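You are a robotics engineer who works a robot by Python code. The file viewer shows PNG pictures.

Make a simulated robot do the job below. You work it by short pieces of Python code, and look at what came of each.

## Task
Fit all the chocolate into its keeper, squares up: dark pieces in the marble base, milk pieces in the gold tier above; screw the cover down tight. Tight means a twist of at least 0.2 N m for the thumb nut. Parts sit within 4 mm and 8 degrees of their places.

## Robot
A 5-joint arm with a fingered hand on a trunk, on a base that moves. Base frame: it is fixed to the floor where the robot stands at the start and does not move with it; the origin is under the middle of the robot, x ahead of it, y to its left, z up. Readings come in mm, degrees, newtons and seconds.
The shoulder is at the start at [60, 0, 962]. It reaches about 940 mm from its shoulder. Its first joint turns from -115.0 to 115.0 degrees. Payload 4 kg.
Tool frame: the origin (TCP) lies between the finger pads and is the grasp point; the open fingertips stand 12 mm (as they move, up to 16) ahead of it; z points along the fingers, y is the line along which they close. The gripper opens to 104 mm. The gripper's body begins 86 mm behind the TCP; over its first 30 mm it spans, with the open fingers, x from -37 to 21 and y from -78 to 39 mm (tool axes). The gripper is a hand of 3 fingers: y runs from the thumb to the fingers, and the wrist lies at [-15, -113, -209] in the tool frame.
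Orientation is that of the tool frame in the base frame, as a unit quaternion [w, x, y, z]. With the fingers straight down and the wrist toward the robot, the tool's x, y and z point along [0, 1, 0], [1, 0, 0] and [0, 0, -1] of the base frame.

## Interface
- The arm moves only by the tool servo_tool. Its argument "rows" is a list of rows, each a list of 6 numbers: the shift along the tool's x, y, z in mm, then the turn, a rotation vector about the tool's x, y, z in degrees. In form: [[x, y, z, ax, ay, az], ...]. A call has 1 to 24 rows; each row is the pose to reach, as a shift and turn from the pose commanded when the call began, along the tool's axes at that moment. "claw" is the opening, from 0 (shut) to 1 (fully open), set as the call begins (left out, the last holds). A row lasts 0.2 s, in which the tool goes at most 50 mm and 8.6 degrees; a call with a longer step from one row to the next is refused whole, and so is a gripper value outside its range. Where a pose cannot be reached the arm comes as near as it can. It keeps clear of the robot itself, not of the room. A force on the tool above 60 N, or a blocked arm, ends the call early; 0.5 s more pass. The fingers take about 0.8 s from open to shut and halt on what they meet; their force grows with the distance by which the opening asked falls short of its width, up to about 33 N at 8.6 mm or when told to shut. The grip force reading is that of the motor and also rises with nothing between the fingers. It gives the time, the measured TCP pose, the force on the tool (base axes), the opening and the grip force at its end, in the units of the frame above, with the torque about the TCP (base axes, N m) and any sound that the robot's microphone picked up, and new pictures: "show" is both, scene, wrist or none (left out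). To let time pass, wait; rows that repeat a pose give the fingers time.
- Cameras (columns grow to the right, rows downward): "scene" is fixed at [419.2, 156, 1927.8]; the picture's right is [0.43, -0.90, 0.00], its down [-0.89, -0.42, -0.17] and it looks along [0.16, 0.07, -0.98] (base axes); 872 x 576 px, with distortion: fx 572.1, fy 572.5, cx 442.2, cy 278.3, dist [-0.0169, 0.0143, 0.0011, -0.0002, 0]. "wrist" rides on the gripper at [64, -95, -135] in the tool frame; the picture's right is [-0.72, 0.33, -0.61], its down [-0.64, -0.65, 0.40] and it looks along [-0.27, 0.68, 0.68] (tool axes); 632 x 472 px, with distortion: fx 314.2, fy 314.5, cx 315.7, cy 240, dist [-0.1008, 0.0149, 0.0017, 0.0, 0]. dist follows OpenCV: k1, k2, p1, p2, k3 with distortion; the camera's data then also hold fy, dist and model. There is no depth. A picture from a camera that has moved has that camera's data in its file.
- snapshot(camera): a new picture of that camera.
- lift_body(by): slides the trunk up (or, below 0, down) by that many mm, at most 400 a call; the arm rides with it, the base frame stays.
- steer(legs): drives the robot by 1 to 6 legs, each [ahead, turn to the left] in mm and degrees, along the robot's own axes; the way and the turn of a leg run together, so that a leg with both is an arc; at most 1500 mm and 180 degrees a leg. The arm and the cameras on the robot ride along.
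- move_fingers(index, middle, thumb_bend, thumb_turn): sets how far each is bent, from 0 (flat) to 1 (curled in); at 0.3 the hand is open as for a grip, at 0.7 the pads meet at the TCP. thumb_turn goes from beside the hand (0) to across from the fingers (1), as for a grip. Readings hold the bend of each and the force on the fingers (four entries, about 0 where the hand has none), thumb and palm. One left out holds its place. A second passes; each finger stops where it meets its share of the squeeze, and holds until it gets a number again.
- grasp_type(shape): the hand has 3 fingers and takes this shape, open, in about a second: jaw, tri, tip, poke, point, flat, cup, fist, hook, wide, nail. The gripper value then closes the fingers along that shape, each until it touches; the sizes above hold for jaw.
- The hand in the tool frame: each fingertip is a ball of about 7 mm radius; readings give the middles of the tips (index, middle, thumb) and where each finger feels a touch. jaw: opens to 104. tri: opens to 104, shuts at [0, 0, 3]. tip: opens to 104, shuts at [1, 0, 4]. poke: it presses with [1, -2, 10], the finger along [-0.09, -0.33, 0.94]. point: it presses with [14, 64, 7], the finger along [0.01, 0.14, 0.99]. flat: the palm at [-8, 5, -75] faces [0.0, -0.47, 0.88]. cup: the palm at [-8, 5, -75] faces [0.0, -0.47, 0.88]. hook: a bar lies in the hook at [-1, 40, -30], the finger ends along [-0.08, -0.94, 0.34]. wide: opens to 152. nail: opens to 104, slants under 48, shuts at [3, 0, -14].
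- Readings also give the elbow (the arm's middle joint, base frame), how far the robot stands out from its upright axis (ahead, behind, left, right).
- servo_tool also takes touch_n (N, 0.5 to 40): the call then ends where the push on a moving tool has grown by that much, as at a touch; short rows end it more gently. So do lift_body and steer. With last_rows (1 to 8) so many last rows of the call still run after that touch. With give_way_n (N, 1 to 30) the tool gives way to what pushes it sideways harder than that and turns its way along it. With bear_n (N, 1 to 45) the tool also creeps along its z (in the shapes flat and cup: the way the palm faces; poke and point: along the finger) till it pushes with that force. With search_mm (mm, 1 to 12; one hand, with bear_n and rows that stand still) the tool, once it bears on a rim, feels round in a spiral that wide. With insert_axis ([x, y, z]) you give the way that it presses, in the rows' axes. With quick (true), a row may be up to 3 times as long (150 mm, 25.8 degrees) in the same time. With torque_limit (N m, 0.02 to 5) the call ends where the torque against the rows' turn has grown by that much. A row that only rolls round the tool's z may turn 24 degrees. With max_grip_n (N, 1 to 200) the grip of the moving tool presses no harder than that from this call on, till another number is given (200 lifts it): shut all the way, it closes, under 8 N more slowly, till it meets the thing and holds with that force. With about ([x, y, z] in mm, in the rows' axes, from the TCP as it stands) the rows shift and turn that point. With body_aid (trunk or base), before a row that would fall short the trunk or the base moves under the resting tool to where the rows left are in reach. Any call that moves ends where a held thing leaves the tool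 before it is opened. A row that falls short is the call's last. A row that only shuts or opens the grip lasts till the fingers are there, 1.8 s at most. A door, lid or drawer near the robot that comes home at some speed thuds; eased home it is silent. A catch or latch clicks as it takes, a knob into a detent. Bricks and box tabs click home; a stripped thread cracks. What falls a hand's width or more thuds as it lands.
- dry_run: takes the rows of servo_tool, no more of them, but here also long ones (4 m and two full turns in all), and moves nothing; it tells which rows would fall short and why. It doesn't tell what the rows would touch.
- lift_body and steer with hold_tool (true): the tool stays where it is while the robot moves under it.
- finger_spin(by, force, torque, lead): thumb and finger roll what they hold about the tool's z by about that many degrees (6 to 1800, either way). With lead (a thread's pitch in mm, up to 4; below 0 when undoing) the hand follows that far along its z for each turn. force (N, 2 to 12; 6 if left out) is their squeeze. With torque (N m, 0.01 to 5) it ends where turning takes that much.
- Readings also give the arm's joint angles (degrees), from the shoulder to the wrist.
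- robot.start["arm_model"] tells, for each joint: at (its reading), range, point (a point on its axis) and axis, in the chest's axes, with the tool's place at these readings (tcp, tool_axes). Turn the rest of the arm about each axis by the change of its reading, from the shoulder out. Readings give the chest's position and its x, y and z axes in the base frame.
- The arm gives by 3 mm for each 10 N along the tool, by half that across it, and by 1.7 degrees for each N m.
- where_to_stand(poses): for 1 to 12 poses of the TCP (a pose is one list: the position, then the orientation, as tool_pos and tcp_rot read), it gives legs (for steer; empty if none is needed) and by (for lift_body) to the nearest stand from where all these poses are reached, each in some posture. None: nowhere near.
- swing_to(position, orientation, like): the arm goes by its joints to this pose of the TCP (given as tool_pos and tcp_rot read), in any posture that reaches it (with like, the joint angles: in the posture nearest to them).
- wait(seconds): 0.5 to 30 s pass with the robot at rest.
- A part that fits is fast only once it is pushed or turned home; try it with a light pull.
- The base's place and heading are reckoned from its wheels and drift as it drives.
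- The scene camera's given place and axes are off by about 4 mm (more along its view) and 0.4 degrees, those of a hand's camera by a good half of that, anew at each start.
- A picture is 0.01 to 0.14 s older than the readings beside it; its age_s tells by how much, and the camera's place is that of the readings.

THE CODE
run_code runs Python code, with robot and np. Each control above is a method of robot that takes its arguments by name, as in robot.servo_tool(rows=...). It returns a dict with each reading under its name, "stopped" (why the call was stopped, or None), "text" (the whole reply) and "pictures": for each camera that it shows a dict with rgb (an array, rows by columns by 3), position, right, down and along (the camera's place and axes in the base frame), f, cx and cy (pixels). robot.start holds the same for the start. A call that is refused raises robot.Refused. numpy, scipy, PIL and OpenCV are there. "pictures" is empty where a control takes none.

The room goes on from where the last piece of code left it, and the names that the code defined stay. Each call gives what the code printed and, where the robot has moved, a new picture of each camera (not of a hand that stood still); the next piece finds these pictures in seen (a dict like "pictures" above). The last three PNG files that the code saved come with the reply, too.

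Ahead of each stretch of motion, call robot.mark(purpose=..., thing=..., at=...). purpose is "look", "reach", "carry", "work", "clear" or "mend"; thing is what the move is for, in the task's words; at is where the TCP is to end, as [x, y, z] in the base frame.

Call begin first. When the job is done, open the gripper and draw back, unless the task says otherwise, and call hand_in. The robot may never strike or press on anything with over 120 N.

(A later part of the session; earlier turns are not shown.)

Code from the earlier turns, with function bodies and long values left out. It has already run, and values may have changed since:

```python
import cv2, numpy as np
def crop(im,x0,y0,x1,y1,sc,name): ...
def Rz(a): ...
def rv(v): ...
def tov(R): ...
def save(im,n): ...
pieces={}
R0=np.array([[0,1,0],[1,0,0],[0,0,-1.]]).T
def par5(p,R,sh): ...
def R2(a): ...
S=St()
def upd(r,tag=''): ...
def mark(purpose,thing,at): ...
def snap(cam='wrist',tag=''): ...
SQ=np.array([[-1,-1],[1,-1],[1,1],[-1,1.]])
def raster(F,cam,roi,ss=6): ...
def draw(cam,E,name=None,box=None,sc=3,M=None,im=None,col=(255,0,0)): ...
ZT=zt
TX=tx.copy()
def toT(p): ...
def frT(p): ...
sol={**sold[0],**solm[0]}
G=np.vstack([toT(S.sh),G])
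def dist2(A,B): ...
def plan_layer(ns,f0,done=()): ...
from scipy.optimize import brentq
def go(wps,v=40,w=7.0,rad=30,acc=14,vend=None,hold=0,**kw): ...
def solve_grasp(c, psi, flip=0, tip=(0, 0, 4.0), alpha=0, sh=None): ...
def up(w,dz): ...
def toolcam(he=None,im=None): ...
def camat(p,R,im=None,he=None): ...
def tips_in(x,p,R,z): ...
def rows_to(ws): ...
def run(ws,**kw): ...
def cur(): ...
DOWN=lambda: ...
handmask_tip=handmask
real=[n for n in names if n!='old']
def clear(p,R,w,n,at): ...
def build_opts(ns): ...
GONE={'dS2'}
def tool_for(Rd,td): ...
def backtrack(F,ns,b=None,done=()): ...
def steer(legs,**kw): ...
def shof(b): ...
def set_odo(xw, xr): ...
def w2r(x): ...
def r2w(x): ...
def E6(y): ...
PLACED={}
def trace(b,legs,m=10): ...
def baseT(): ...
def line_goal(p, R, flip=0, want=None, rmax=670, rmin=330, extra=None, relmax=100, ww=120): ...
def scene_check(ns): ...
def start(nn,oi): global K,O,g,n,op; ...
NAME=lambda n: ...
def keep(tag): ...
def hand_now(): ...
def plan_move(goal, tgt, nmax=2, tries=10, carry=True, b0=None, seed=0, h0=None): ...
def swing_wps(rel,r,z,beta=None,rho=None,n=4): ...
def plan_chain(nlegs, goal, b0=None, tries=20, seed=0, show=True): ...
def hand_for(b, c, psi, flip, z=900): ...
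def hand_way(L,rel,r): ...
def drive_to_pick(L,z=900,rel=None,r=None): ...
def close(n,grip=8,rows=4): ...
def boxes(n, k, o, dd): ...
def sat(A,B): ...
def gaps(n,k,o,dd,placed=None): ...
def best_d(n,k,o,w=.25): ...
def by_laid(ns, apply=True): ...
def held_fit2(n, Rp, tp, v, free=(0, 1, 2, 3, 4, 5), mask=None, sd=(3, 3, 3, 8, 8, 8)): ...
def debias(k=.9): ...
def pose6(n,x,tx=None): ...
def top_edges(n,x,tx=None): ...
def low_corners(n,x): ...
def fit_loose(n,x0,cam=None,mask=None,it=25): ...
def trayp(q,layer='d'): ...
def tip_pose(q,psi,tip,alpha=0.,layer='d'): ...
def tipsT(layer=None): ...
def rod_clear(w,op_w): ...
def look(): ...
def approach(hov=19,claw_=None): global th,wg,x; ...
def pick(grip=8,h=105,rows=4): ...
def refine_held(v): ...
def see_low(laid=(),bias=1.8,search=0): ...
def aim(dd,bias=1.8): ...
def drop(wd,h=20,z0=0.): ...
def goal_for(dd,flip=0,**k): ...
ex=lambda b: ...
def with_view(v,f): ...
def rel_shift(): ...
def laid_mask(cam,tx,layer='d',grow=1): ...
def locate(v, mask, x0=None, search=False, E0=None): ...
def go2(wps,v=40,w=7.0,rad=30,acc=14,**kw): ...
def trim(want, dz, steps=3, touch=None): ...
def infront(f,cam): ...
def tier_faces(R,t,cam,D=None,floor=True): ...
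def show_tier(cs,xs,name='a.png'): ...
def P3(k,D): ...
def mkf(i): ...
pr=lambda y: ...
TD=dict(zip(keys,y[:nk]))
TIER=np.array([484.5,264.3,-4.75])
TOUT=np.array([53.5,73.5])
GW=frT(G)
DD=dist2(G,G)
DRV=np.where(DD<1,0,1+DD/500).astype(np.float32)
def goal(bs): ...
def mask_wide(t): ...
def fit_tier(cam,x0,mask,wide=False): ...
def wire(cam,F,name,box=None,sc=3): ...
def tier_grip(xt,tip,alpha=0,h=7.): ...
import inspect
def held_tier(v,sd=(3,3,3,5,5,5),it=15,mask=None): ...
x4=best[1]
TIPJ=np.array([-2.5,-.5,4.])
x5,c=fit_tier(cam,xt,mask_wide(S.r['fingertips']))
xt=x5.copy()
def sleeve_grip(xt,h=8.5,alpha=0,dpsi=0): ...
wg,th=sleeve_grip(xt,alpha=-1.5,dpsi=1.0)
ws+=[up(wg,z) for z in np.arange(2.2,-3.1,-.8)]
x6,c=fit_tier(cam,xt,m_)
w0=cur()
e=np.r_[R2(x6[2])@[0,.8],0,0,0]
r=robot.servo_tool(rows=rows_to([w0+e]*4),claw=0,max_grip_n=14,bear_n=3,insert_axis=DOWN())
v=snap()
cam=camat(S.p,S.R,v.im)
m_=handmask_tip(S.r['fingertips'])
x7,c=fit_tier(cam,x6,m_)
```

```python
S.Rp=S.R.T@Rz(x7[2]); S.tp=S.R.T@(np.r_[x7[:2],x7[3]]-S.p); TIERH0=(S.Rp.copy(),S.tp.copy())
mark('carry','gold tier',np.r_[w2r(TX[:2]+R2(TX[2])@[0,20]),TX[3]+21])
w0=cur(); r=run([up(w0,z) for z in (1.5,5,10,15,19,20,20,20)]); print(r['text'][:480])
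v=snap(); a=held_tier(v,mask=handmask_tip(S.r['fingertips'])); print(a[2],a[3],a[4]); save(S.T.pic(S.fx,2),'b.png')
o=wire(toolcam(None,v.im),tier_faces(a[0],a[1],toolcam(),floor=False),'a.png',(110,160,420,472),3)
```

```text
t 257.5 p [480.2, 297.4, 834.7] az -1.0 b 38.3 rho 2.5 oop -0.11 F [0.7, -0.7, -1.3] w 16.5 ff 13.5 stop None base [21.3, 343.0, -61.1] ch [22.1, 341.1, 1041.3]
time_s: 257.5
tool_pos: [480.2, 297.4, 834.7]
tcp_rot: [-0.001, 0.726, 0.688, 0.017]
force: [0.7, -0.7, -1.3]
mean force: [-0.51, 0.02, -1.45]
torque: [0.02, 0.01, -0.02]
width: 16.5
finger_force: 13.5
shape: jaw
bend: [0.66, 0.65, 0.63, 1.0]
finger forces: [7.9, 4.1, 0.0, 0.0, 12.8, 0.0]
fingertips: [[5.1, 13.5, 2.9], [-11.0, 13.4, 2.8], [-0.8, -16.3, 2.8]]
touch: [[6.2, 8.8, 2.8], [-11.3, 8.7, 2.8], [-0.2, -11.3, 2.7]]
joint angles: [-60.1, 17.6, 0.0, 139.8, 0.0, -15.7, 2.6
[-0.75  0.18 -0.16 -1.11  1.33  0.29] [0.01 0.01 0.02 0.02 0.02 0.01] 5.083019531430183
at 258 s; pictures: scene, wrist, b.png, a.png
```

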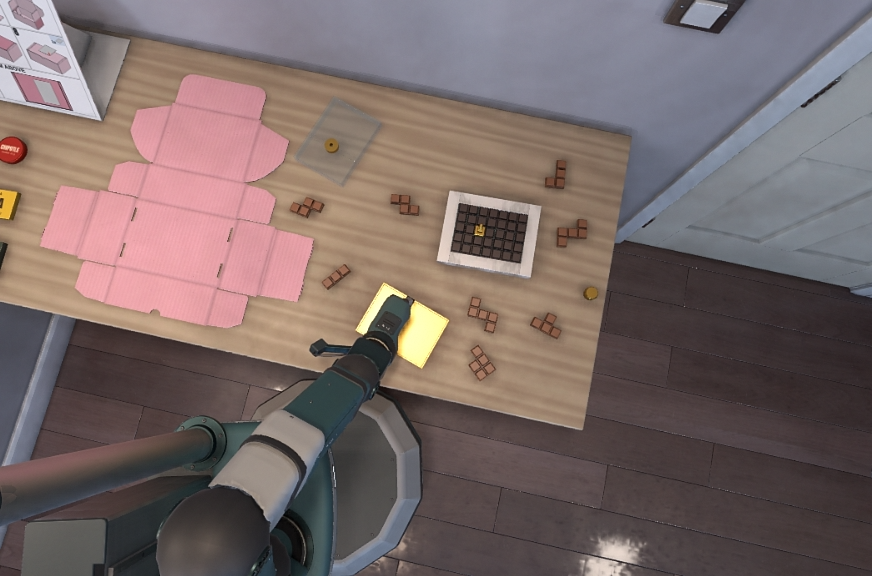

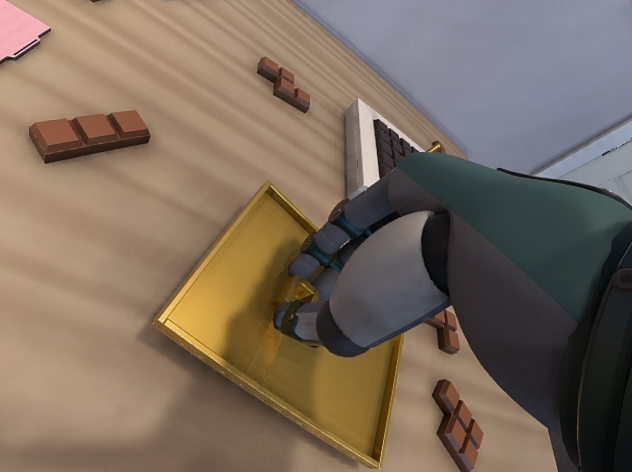

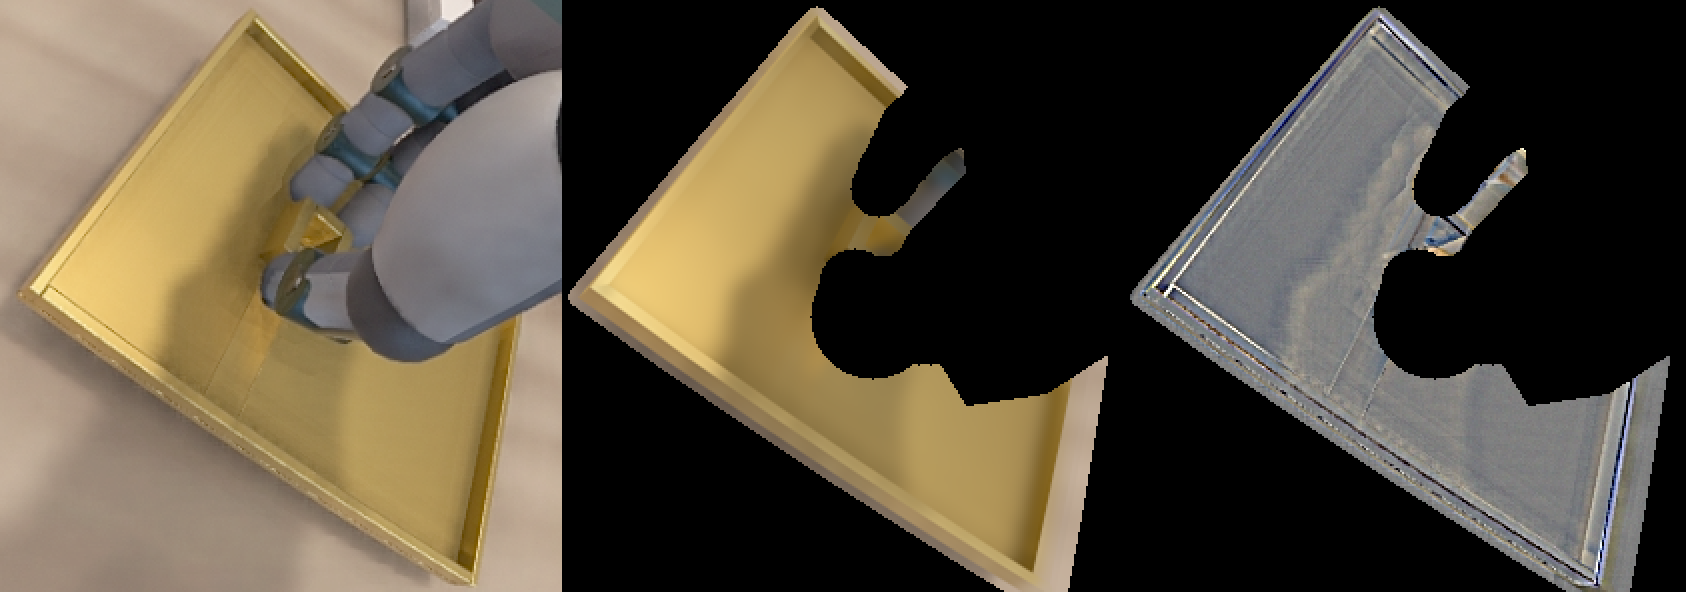

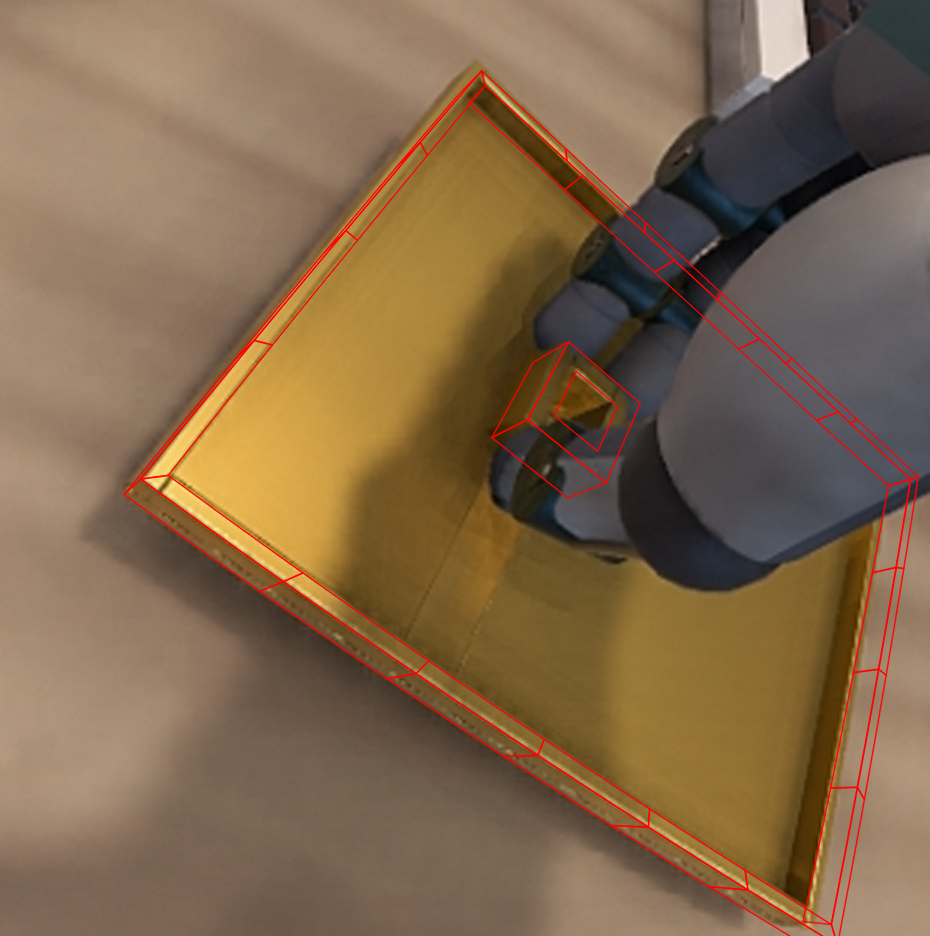

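```python
def tier_edges_fit(v,Rp,tp,mask,P0=None,sd=(2,2,2,10,10,10),rngs=(4,3,2,2)):
    cam=toolcam(None,v.im); P0=tp+Rp@[0,20,13.] if P0 is None else P0
    pose=lambda x:(rv(x[3:])@Rp,rv(x[3:])@(tp-P0)+P0+x[:3])
    return pose
Rp0,tp0=TIERH0; res_=[]
for ay in (2,4,6,8):
    P0=tp0+Rp0@[0,20,13.]; Q=rv([0,ay,0]); S.Rp,S.tp=Q@Rp0,Q@(tp0-P0)+P0
    a=held_tier(v,mask=handmask_tip(S.r['fingertips'])); res_.append(a); print(ay,a[2],round(a[4],2),tov(a[0]@Rp0.T),a[1]+a[0]@[0,20,13.]-P0)
a=min(res_,key=lambda a:a[4]); S.Rp,S.tp=a[:2]
o=wire(toolcam(None,v.im),tier_faces(a[0],a[1],toolcam(),floor=False),'a.png',(110,160,420,472),3)
```

```text
2 [-0.44 -0.32 -1.64 -0.14  0.34  0.  ] 5.11 [-0.14  2.34 -0.  ] [-0.46 -0.33 -1.76]
4 [ 0.28  0.67  0.42 -0.55  1.23 -0.94] 4.68 [-0.51  5.23 -0.96] [ 0.17  0.3  -0.  ]
6 [ 0.06  0.67 -0.29 -0.57 -0.74 -0.93] 4.69 [-0.52  5.26 -0.96] [ 0.13  0.3  -0.04]
8 [-0.07  1.25  0.58 -1.06 -2.1  -0.99] 4.83 [-0.99  5.9  -1.06] [0.15 0.8  1.3 ]
at 258 s; pictures: a.png
```

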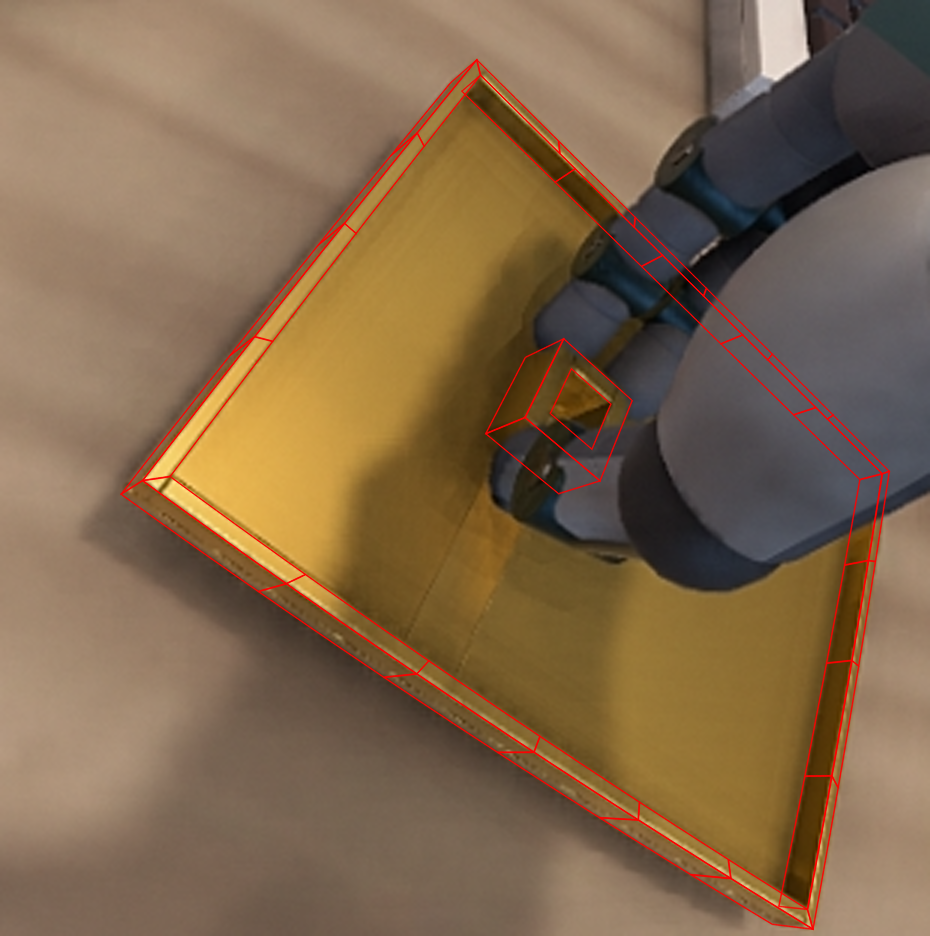

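```python
r=robot.wait(seconds=1.5); upd(r,'wait'); print(r['text'][:420])
v=snap(); a=held_tier(v,mask=handmask_tip(S.r['fingertips'])); print(a[2],round(a[4],2),tov(a[0]@Rp0.T),a[1]+a[0]@[0,20,13.]-P0)
o=wire(toolcam(None,v.im),tier_faces(a[0],a[1],toolcam(),floor=False),'a.png',(110,160,420,472),3)
```

```text
time_s: 259.0
tool_pos: [480.2, 297.4, 834.6]
tcp_rot: [-0.001, 0.726, 0.688, 0.017]
force: [0.7, -0.3, -1.0]
mean force: [0.1, -0.11, -1.32]
torque: [0.03, 0.02, -0.02]
width: 16.5
finger_force: 13.7
shape: jaw
bend: [0.66, 0.65, 0.63, 1.0]
finger forces: [7.9, 4.0, 0.0, 0.1, 12.9, 0.0]
fingertips: [[5.1, 13.5, 2.9], [-11.0, 13.4, 2.8], [-0.8, -16.3, 2.8]]
touch: [[6.4, 8.9, 2.9], [-10.6, 8.7, 3.2], [-0.7, -11.1, 2.
[-0.02  0.02  0.06  0.02  0.02  0.02] 4.66 [-0.5   5.25 -0.94] [0.16 0.33 0.05]
at 259 s; pictures: scene, wrist, a.png
```

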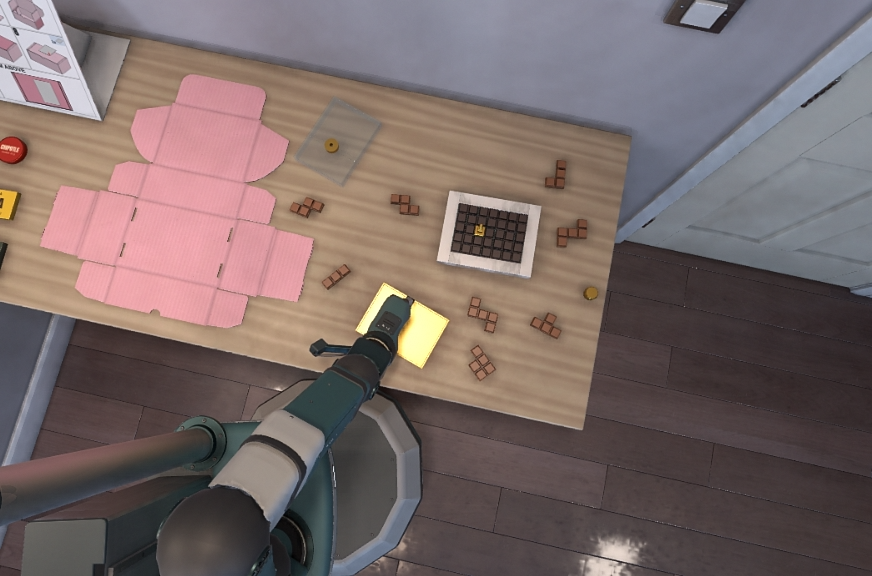

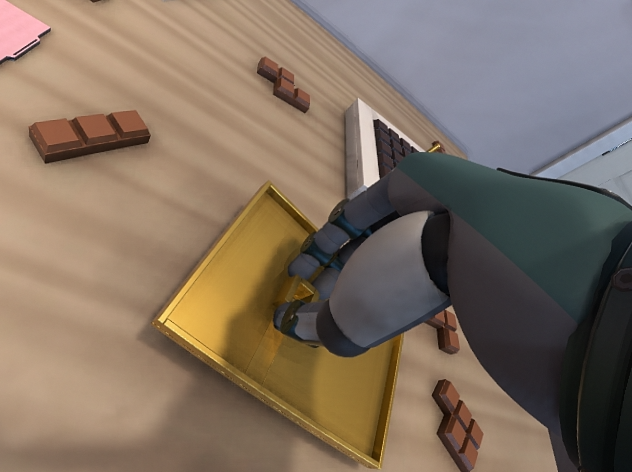

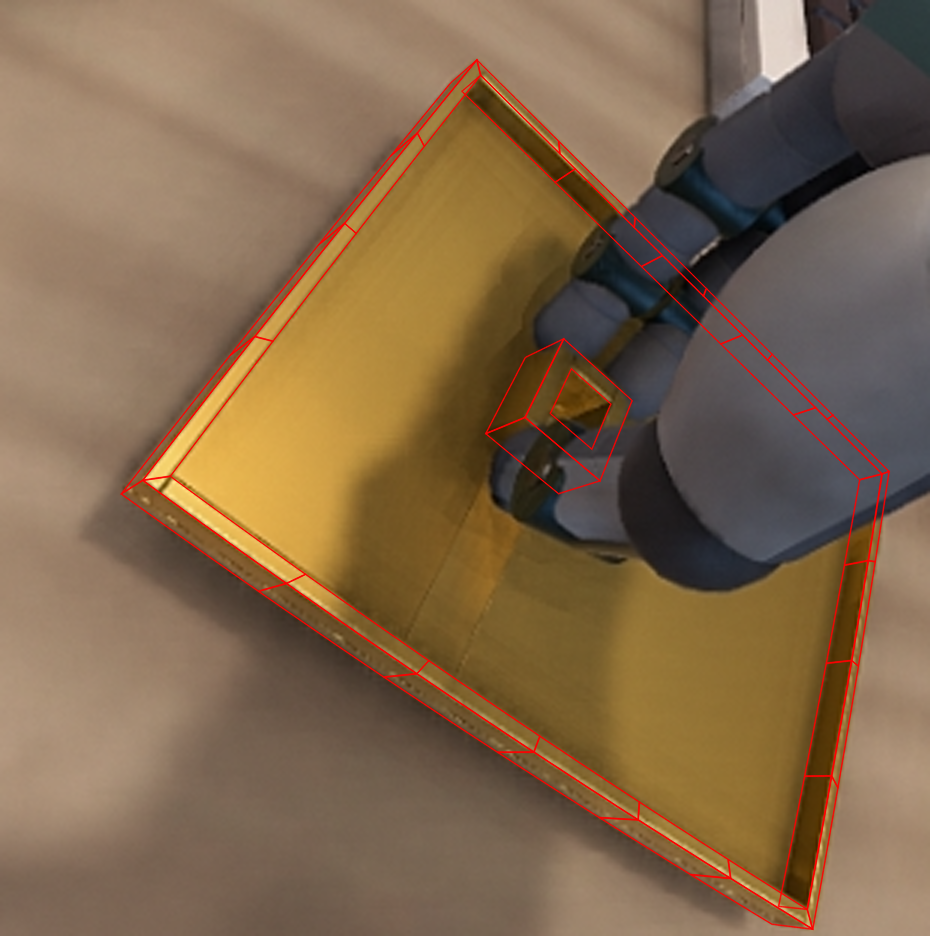

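```python
S.Rp,S.tp=a[:2]
def tier_target(tx,dz=0,d=(0,0,0)):
    hole=tx[:2]+R2(tx[2])@(np.array([0,20.])+d[:2]); yaw=tx[2]+d[2]
    return Rz(yaw),np.r_[hole-R2(yaw)@[0,20],tx[3]-6.7+12+dz]
p,R=tool_for(*tier_target(TX)); print(p,tov(Rz(-TX[2])@R@R0.T))
gl=line_goal(p,R,0,want=np.array([140,0.]),ww=250); tg=toT(p[:2]); print(baseT(),tg)
L,rel,r_=plan_move(gl,tg,2)
```

```text
[715.73 212.97 846.58] [-3.74 -0.93 -0.32]
[105.55 321.08 -74.84] [745.39  45.07]
  cost 1.3 [[205.0, -2.0]] hand rel 69 r 500 end [156. 122. -77.] sh [170.  64.] goal [-0.   0.   0.   0.   0.   0.1  0.3] clear -0 hand way [[619.0, 216.0], [630.0, 170.0], [640.0, 124.0], [650.0, 78.0], [660.0, 32.0]]
  cost 1.8 [[51.0, -2.0], [154.0, 1.0]] hand rel 68 r 484 end [155. 122. -76.] sh [169.  64.] goal [-0.   0.   0.   0.   0.   0.1  0.3] clear -0 hand way [[602.0, 205.0], [607.0, 172.0], [611.0, 140.0], [630.0, 68.0], [649.0, -3.0]]
at 259 s; pictures: none, as the robot has not moved
```

```python
print([k for k in pieces if k[0]=='m'],GONE,len(G),G[:3])
import time; t0=time.time()
def set_start(shT=None):
    global GW,DD,DRV
    G[0]=toT(r2w(S.sh[:2])) if shT is None else shT; GW=frT(G); DD=dist2(G,G); DRV=np.where(DD<1,0,1+DD/500).astype(np.float32); f0=np.full(len(G),1e4,np.float32); f0[0]=0; return f0
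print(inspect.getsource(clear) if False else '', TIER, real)
rest=[k for k in real if k[0]=='m']
f0=set_start([170,64.]); TIER_old=TIER; TIER=np.array([0,2000.,0]); build_opts(rest); F=plan_layer(rest,f0,()); plan=backtrack(F,rest,None,()); print(time.time()-t0)
```

```text
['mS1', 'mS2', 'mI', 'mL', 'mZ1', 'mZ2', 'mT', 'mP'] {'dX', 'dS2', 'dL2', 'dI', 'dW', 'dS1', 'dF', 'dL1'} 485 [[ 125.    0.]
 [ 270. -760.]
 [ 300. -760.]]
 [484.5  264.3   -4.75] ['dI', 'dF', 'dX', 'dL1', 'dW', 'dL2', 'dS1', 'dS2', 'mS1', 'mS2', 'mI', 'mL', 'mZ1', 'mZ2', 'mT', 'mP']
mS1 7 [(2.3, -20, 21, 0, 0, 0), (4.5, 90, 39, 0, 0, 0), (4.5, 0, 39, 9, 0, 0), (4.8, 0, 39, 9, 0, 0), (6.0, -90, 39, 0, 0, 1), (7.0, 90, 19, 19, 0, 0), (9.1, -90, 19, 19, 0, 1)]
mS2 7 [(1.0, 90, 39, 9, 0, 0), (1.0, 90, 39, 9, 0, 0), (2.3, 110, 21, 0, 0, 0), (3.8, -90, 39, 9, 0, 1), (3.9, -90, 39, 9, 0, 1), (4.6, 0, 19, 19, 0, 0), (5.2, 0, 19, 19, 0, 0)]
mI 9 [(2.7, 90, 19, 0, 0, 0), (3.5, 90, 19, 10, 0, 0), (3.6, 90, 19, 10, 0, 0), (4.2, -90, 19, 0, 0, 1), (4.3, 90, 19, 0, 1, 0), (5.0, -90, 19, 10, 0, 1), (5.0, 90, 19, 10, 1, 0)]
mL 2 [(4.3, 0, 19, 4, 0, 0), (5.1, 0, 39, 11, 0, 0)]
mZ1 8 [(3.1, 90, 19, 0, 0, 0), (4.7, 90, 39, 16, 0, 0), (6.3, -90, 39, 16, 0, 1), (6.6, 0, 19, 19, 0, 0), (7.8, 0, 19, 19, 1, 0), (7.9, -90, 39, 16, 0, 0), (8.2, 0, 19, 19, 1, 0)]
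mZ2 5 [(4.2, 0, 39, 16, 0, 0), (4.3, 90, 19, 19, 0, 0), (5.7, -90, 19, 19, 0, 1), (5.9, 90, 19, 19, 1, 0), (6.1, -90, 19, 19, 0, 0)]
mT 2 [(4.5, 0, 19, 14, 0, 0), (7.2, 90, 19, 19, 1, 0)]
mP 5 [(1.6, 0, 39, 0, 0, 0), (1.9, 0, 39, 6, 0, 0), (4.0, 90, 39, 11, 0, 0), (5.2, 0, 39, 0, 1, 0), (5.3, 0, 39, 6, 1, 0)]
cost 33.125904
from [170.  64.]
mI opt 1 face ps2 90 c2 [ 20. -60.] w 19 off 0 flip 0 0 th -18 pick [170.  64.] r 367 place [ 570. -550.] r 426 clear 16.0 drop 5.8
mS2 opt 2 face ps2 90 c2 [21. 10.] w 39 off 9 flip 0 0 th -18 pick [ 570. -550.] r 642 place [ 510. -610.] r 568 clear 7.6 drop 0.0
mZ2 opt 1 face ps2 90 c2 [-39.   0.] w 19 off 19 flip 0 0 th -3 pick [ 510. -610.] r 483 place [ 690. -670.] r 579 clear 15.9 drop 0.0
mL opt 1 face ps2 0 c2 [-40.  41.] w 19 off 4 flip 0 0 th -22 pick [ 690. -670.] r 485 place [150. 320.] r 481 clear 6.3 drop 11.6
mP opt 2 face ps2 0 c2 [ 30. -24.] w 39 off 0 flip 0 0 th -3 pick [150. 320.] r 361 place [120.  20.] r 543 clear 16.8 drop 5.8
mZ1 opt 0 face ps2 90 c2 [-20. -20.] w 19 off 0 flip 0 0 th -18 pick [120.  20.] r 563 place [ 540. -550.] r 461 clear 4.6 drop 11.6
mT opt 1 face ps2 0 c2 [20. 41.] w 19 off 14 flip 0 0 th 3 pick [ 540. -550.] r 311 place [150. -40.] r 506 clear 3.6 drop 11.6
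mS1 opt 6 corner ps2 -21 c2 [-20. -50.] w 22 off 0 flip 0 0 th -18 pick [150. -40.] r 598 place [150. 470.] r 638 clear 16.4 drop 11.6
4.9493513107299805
at 259 s; pictures: none, as the robot has not moved
```

```python
pw,Rw=tool_for(*tier_target(TX)); b1=trace(baseT(),L)[-1]; sh1=np.r_[frT(shof(b1)),0]; _,be,ro,oop=par5(pw,Rw,sh1); print(be,ro,oop)
hand_way(L,rel,r_)
ws=swing_wps(rel,r_,915,be,ro,n=2); ws[0][2]=895
go([up(cur(),35)]+ws,v=26,acc=6,w=3); steer(L)
v=snap(); a=held_tier(v,mask=handmask_tip(S.r['fingertips'])); print(a[2],round(a[4],2),tov(a[0]@Rp0.T),a[1]+a[0]@[0,20,13.]-P0,S.r['finger forces'],S.r.get('touch'))
```

```text
38.101379138088376 -6.053891051421341 0.0001139853142674725
  hand way [[619.0, 216.0], [630.0, 170.0], [640.0, 124.0], [650.0, 78.0], [660.0, 32.0]] max x 666 base clear -0
t 261.7 p [545.1, 360.4, 916.3] az 7.0 b 38.4 rho -6.3 oop 0.01 F [0.6, 0.1, -0.7] w 15.6 ff 13.8 stop None base [21.3, 343.0, -61.1] ch [22.1, 341.1, 1041.3]
t 263.6 p [639.3, 162.5, 916.2] az 5.1 b 38.4 rho -6.3 oop 0.28 F [-0.2, 0.1, -1.9] w 15.6 ff 14.2 stop None base [115.5, 156.9, -62.9] ch [115.8, 159.5, 1042.6]
[ 0.38 -1.53 -2.04  1.35  1.6  -0.09] 5.31 [ 0.84  6.86 -0.96] [ 0.39 -1.1  -2.54] [9.2, 3.7, 0.0, 0.0, 13.9, 0.0] [[5.7, 7.8, 2.9], [-9.5, 8.1, 3.8], [-0.2, -11.4, 3.2]]
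at 264 s; pictures: scene, wrist
```

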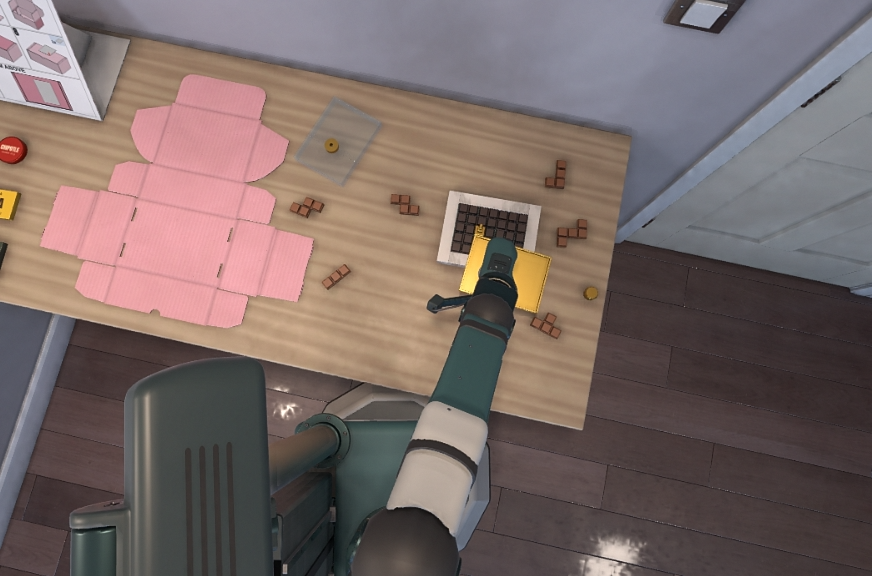

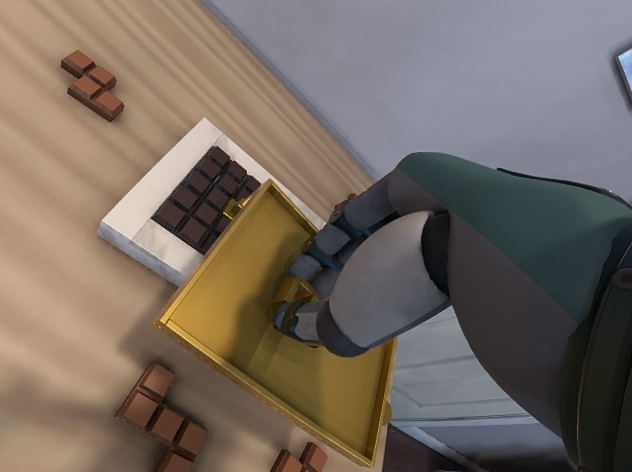

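```python
def tier_best(v,starts,mask=None):
    R0_,t0_=S.Rp.copy(),S.tp.copy(); P0=t0_+R0_@[0,20,13.]; out=[]; mask=handmask_tip(v.rd['fingertips']) if mask is None else mask
    for s_ in starts:
        Q=rv(s_); S.Rp,S.tp=Q@R0_,Q@(t0_-P0)+P0; a=held_tier(v,mask=mask,sd=(1,1,1,5,5,5)); out.append(a)
        print('  ',s_,'%.2f'%a[4],tov(a[0]@Rp0.T),a[1]+a[0]@[0,20,13.]-(tp0+Rp0@[0,20,13.]))
    a=min(out,key=lambda a:a[4]); S.Rp,S.tp=a[:2]; return a
a=tier_best(v,[(0,0,0),(0,1.5,0),(0,3,0),(1,2,0),(-1,2,0)])
def tier_mask(grow=3):
    c=toolcam(); L_=raster(tier_faces(S.Rp,S.tp,c),c,(0,0,632,472),1)>0
    return ~(cv2.dilate(L_.astype(np.uint8),np.ones((2*grow+1,)*2,np.uint8))>0)
S.m=handmask_tip(S.r['fingertips'])&tier_mask(); tx,S.c2=locate(v,S.m,search=20); 
o=wire(toolcam(None,v.im),tier_faces(S.Rp,S.tp,toolcam(),floor=False),None,(80,100,420,472),3); draw(S.cam0,S.E,'a.png',(80,100,420,472),3,S.M,im=o,col=(0,0,255))
by_laid([k for k in PLACED if k[0]=='d' and np.mean([c[1] for c in sol[k][0]])>0.5])
```

```text
(0, 0, 0) 5.32 [ 1.09  7.13 -1.04] [ 0.4  -1.22 -2.7 ]
   (0, 1.5, 0) 4.79 [-0.3   8.45 -1.34] [0.21 0.07 0.5 ]
   (0, 3, 0) 4.83 [-0.34  8.43 -1.32] [0.19 0.12 0.56]
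   (1, 2, 0) 4.80 [-0.37  8.43 -1.33] [0.18 0.1  0.55]
   (-1, 2, 0) 4.80 [-0.35  8.43 -1.31] [0.18 0.11 0.56]
  tray moved [4.87 0.29 1.1  2.06] tilt [ 0.09 -0.  ] sd [0.24 0.14 0.05 0.42] res 0.03 n 115
    dS2 [-0.05 -0.29 -0.05] sd [0.02 0.01] 4.6;    dS1 [-0.15  0.11 -0.22] sd [0.03 0.02] 5.0;    dW [-0.38 -0.01 -0.25] sd [0.05 0.03] 4.8;    dL2 [ 0.03 -0.53 -0.05] sd [0.01 0.01] 4.8; mean [-0.11 -0.2 ]
at 264 s; pictures: a.png
```

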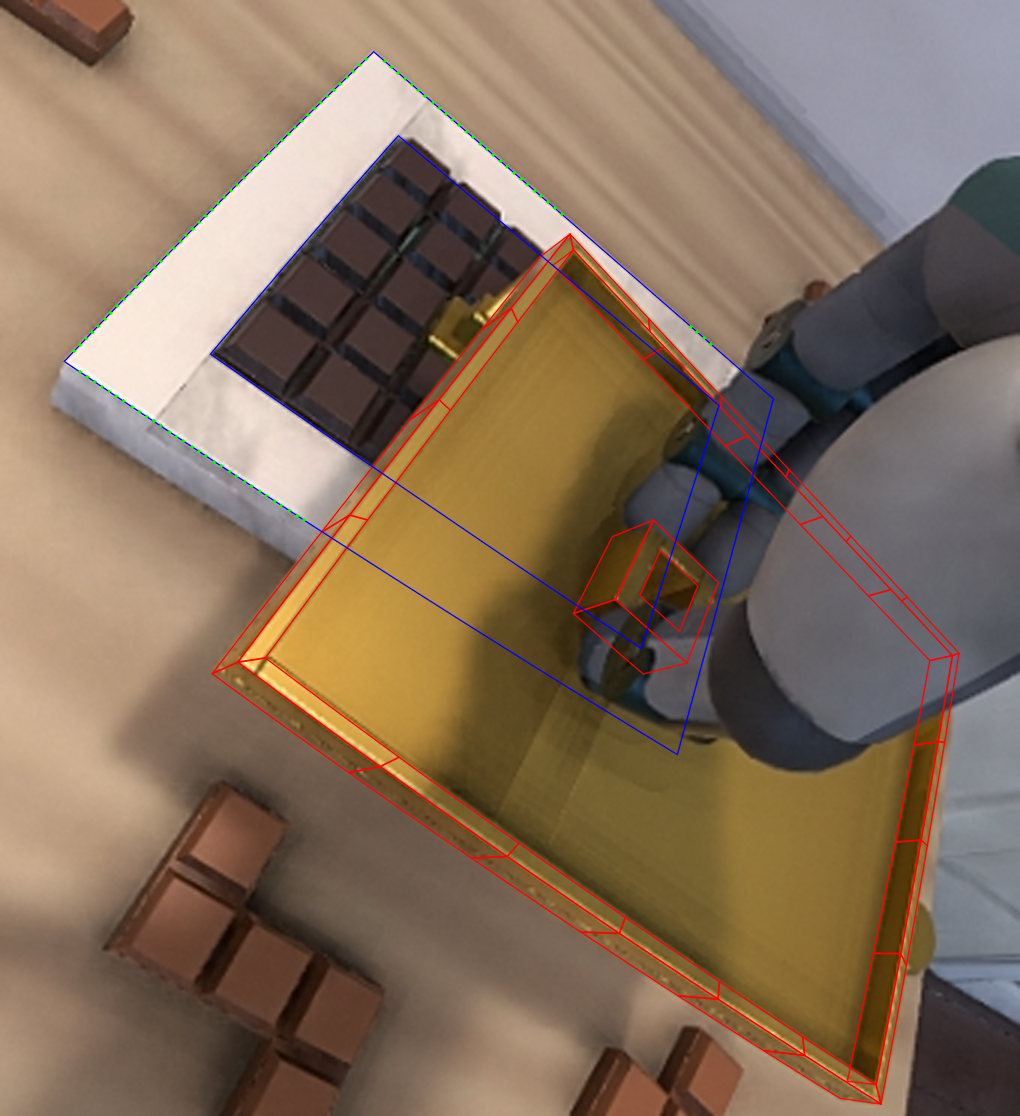

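```python
def tier_solve(dz,d=(0,0,0),ref=(0,20,0.)):
    Rd,td=tier_target(S.tx,dz,d); ref=np.array(ref,float); c=td+Rd@ref
    p,R=tool_for(Rd,td); az=par5(p,R,S.sh)[0]; u=Rz(az)@[1,0,0]
    def pr(t): Rq=rv(u*t)@Rd; return tool_for(Rq,c-Rq@ref)
    t=brentq(lambda t:par5(*pr(t),S.sh)[3],-25,25); p,R=pr(t); _,b,rho,_=par5(p,R,S.sh); return np.r_[p,b,rho],t
def tier_state():
    R=S.R@S.Rp; t=S.p+S.R@S.tp; Rd,td=tier_target(S.tx); Q=Rz(-S.tx[2]); o=td+Rd@[0,20,0]
    print('  hole bottom',Q@(t+R@[0,20,0]-o),'top',Q@(t+R@[0,20,15]-o),'turn',Q@tov(R@Rd.T),'corners z',((np.c_[SQ*TOUT,np.zeros(4)]@R.T+t)[:,2]-o[2]).round(1))
def see_tier(starts=((0,0,0),(0,1.5,0),(0,-1.5,0)),search=0):
    v=snap(); S.v=v; tier_best(v,starts); S.m=handmask_tip(S.r['fingertips'])&tier_mask(); tx,S.c2=locate(v,S.m,search=search); tier_state()
    o=wire(toolcam(None,v.im),tier_faces(S.Rp,S.tp,toolcam(),floor=False),None,(80,140,420,472),3); draw(S.cam0,S.E,'a.png',(80,140,420,472),3,S.M,im=o,col=(0,0,255)); crop(v.im,250,240,350,340,9,'b.png')
    print('  ',S.r['finger forces'],S.r.get('touch'),S.r['force'])
wp,t=tier_solve(42+12); print(wp,t,cur()); tier_state()
go([wp],v=20,acc=4,w=2); see_tier()
```

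```text
[713.93 224.87 901.76  38.59  -6.92] 2.6091636665052573 [639.3  162.5  916.2   38.45  -6.3 ]
  hole bottom [-89.75 -37.56  68.42] top [-89.87 -38.39  83.4 ] turn [ 3.21 -0.32 -5.94] corners z [63.  63.3 71.6 71.3]
t 265.9 p [713.5, 225.6, 899.7] az 10.7 b 38.5 rho -6.6 oop 0.12 F [0.3, 0.3, -0.9] w 15.6 ff 14.2 stop None base [115.5, 157.0, -62.9] ch [115.7, 159.5, 1042.6]
   (0, 0, 0) 4.44 [-0.4   9.29 -1.26] [0.23 0.28 0.99]
   (0, 1.5, 0) 4.48 [-0.4   9.3  -1.27] [0.24 0.31 1.03]
   (0, -1.5, 0) 4.45 [-0.39  9.26 -1.26] [0.22 0.31 1.07]
  tray moved [-1.29  1.18  0.03 -1.95] tilt [0.22 0.03] sd [0.06 0.03 0.03 0.12] res 0.09 n 160
  hole bottom [ 0.92 -0.42 53.41] top [ 0.84 -1.4  68.37] turn [ 3.72 -0.28 -0.23] corners z [47.1 47.6 57.1 56.6]
   [9.3, 3.8, 0.0, 0.0, 13.7, 0.0] [[5.9, 7.5, 2.8], [-10.0, 8.8, 3.7], [0.1, -11.0, 2.5]] [0.3, 0.3, -0.9]
at 266 s; pictures: scene, wrist, a.png, b.png
```

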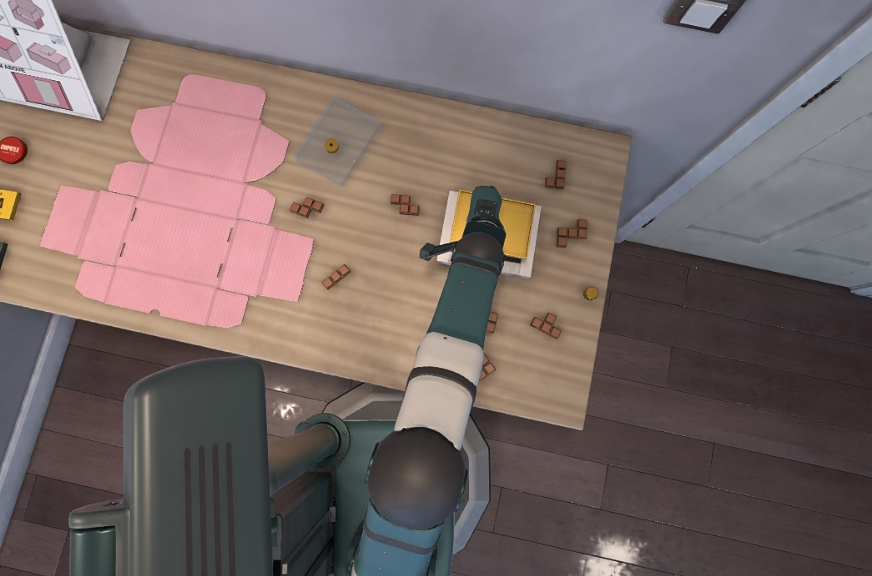

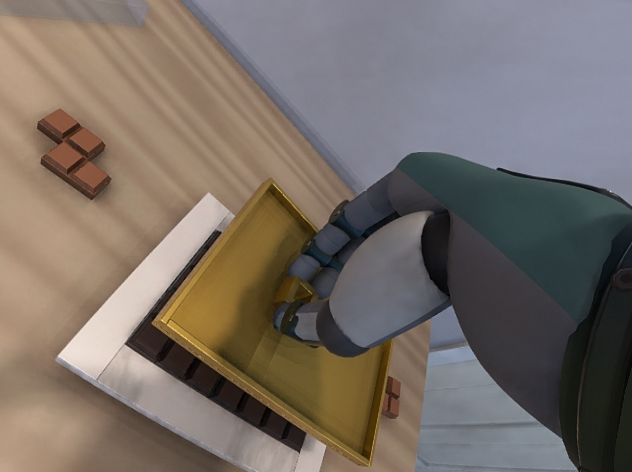

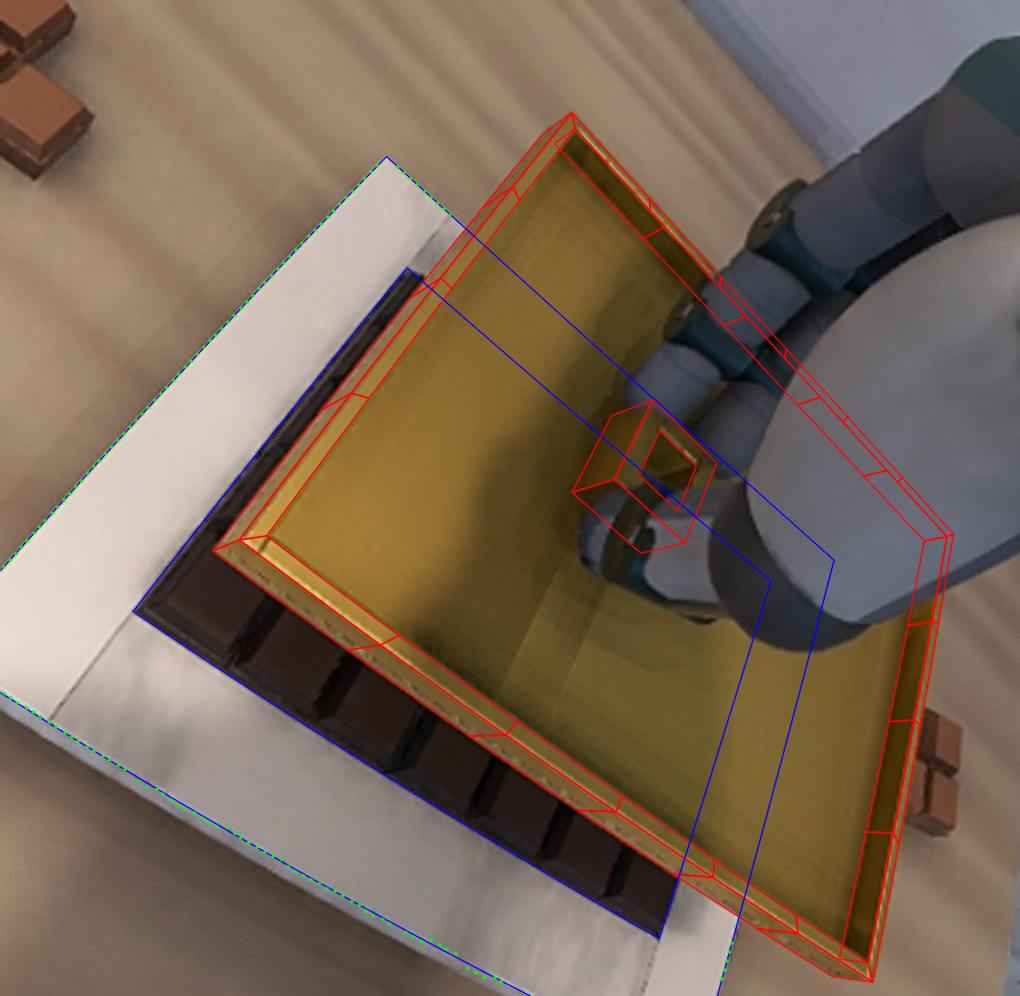

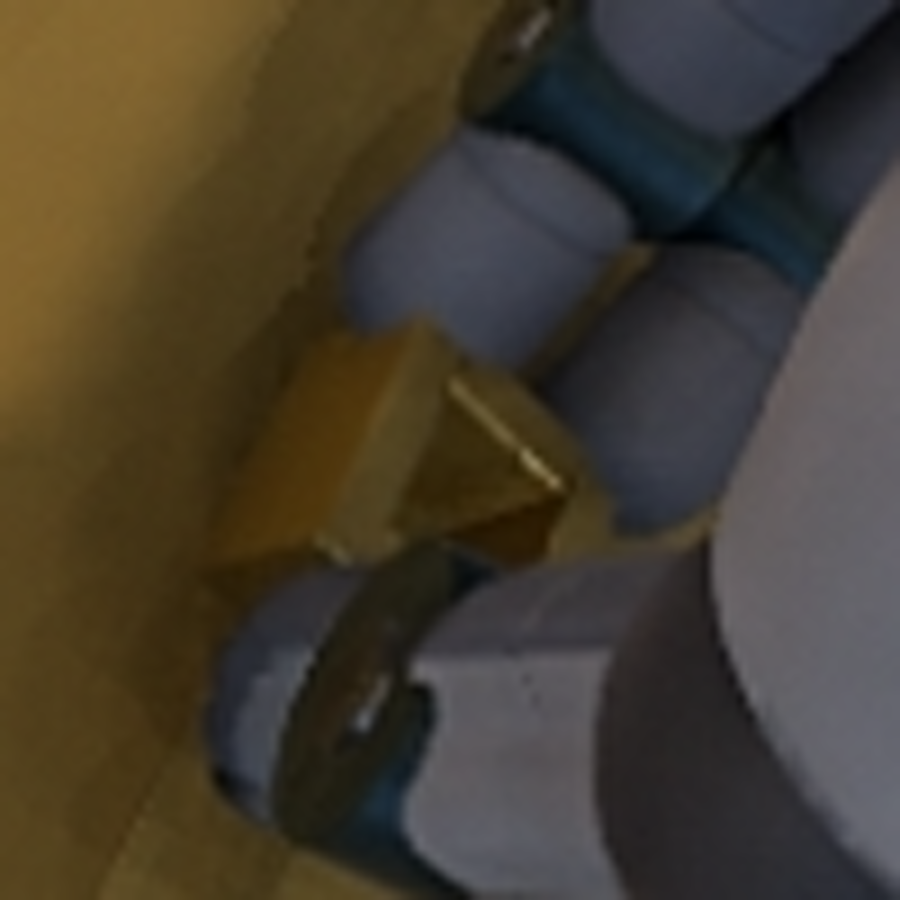

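```python
wp,t=tier_solve(0,d=(0,.45,0)); w0=cur(); print(wp-w0,t)
ws=[]
for k,z in enumerate((51,47.5,44,40.5,36,31,26,22,20)):
    w=w0+(wp-w0)*min(1,(k+1)/2.); w[2]=wp[2]+z; ws.append(w)
r=run(ws,touch_n=1.5); see_tier()
```

```text
[ -1.16   0.63 -53.41   0.03  -0.2 ] 3.511774066952001
t 268.1 p [711.9, 226.8, 865.6] az 10.9 b 38.6 rho -7.1 oop 0.04 F [-0.3, 0.0, -1.2] w 15.2 ff 14.1 stop None base [115.5, 157.0, -62.9] ch [115.7, 159.6, 1042.6]
   (0, 0, 0) 5.25 [0.17 9.52 1.25] [-0.01  0.19  1.43]
   (0, 1.5, 0) 4.77 [-0.52 10.43  1.03] [0.   0.76 3.13]
   (0, -1.5, 0) 5.13 [-0.1   7.78  1.82] [-0.12 -0.21  0.18]
  tray moved [-2.   -1.45 -0.04  1.23] tilt [ 1.18 -0.02] sd [0.1  0.05 0.03 0.73] res 0.04 n 167
  hole bottom [ 2.69  1.76 16.  ] top [ 2.54  0.57 30.95] turn [ 4.58 -0.52 -1.96] corners z [ 8.1  8.9 20.7 19.9]
   [8.3, 4.2, 0.0, 0.0, 12.4, 0.0] [[6.1, 9.0, 3.4], [-9.8, 8.4, 2.0], [-0.8, -11.2, 3.1]] [-0.3, 0.0, -1.2]
at 268 s; pictures: scene, wrist, a.png, b.png
```

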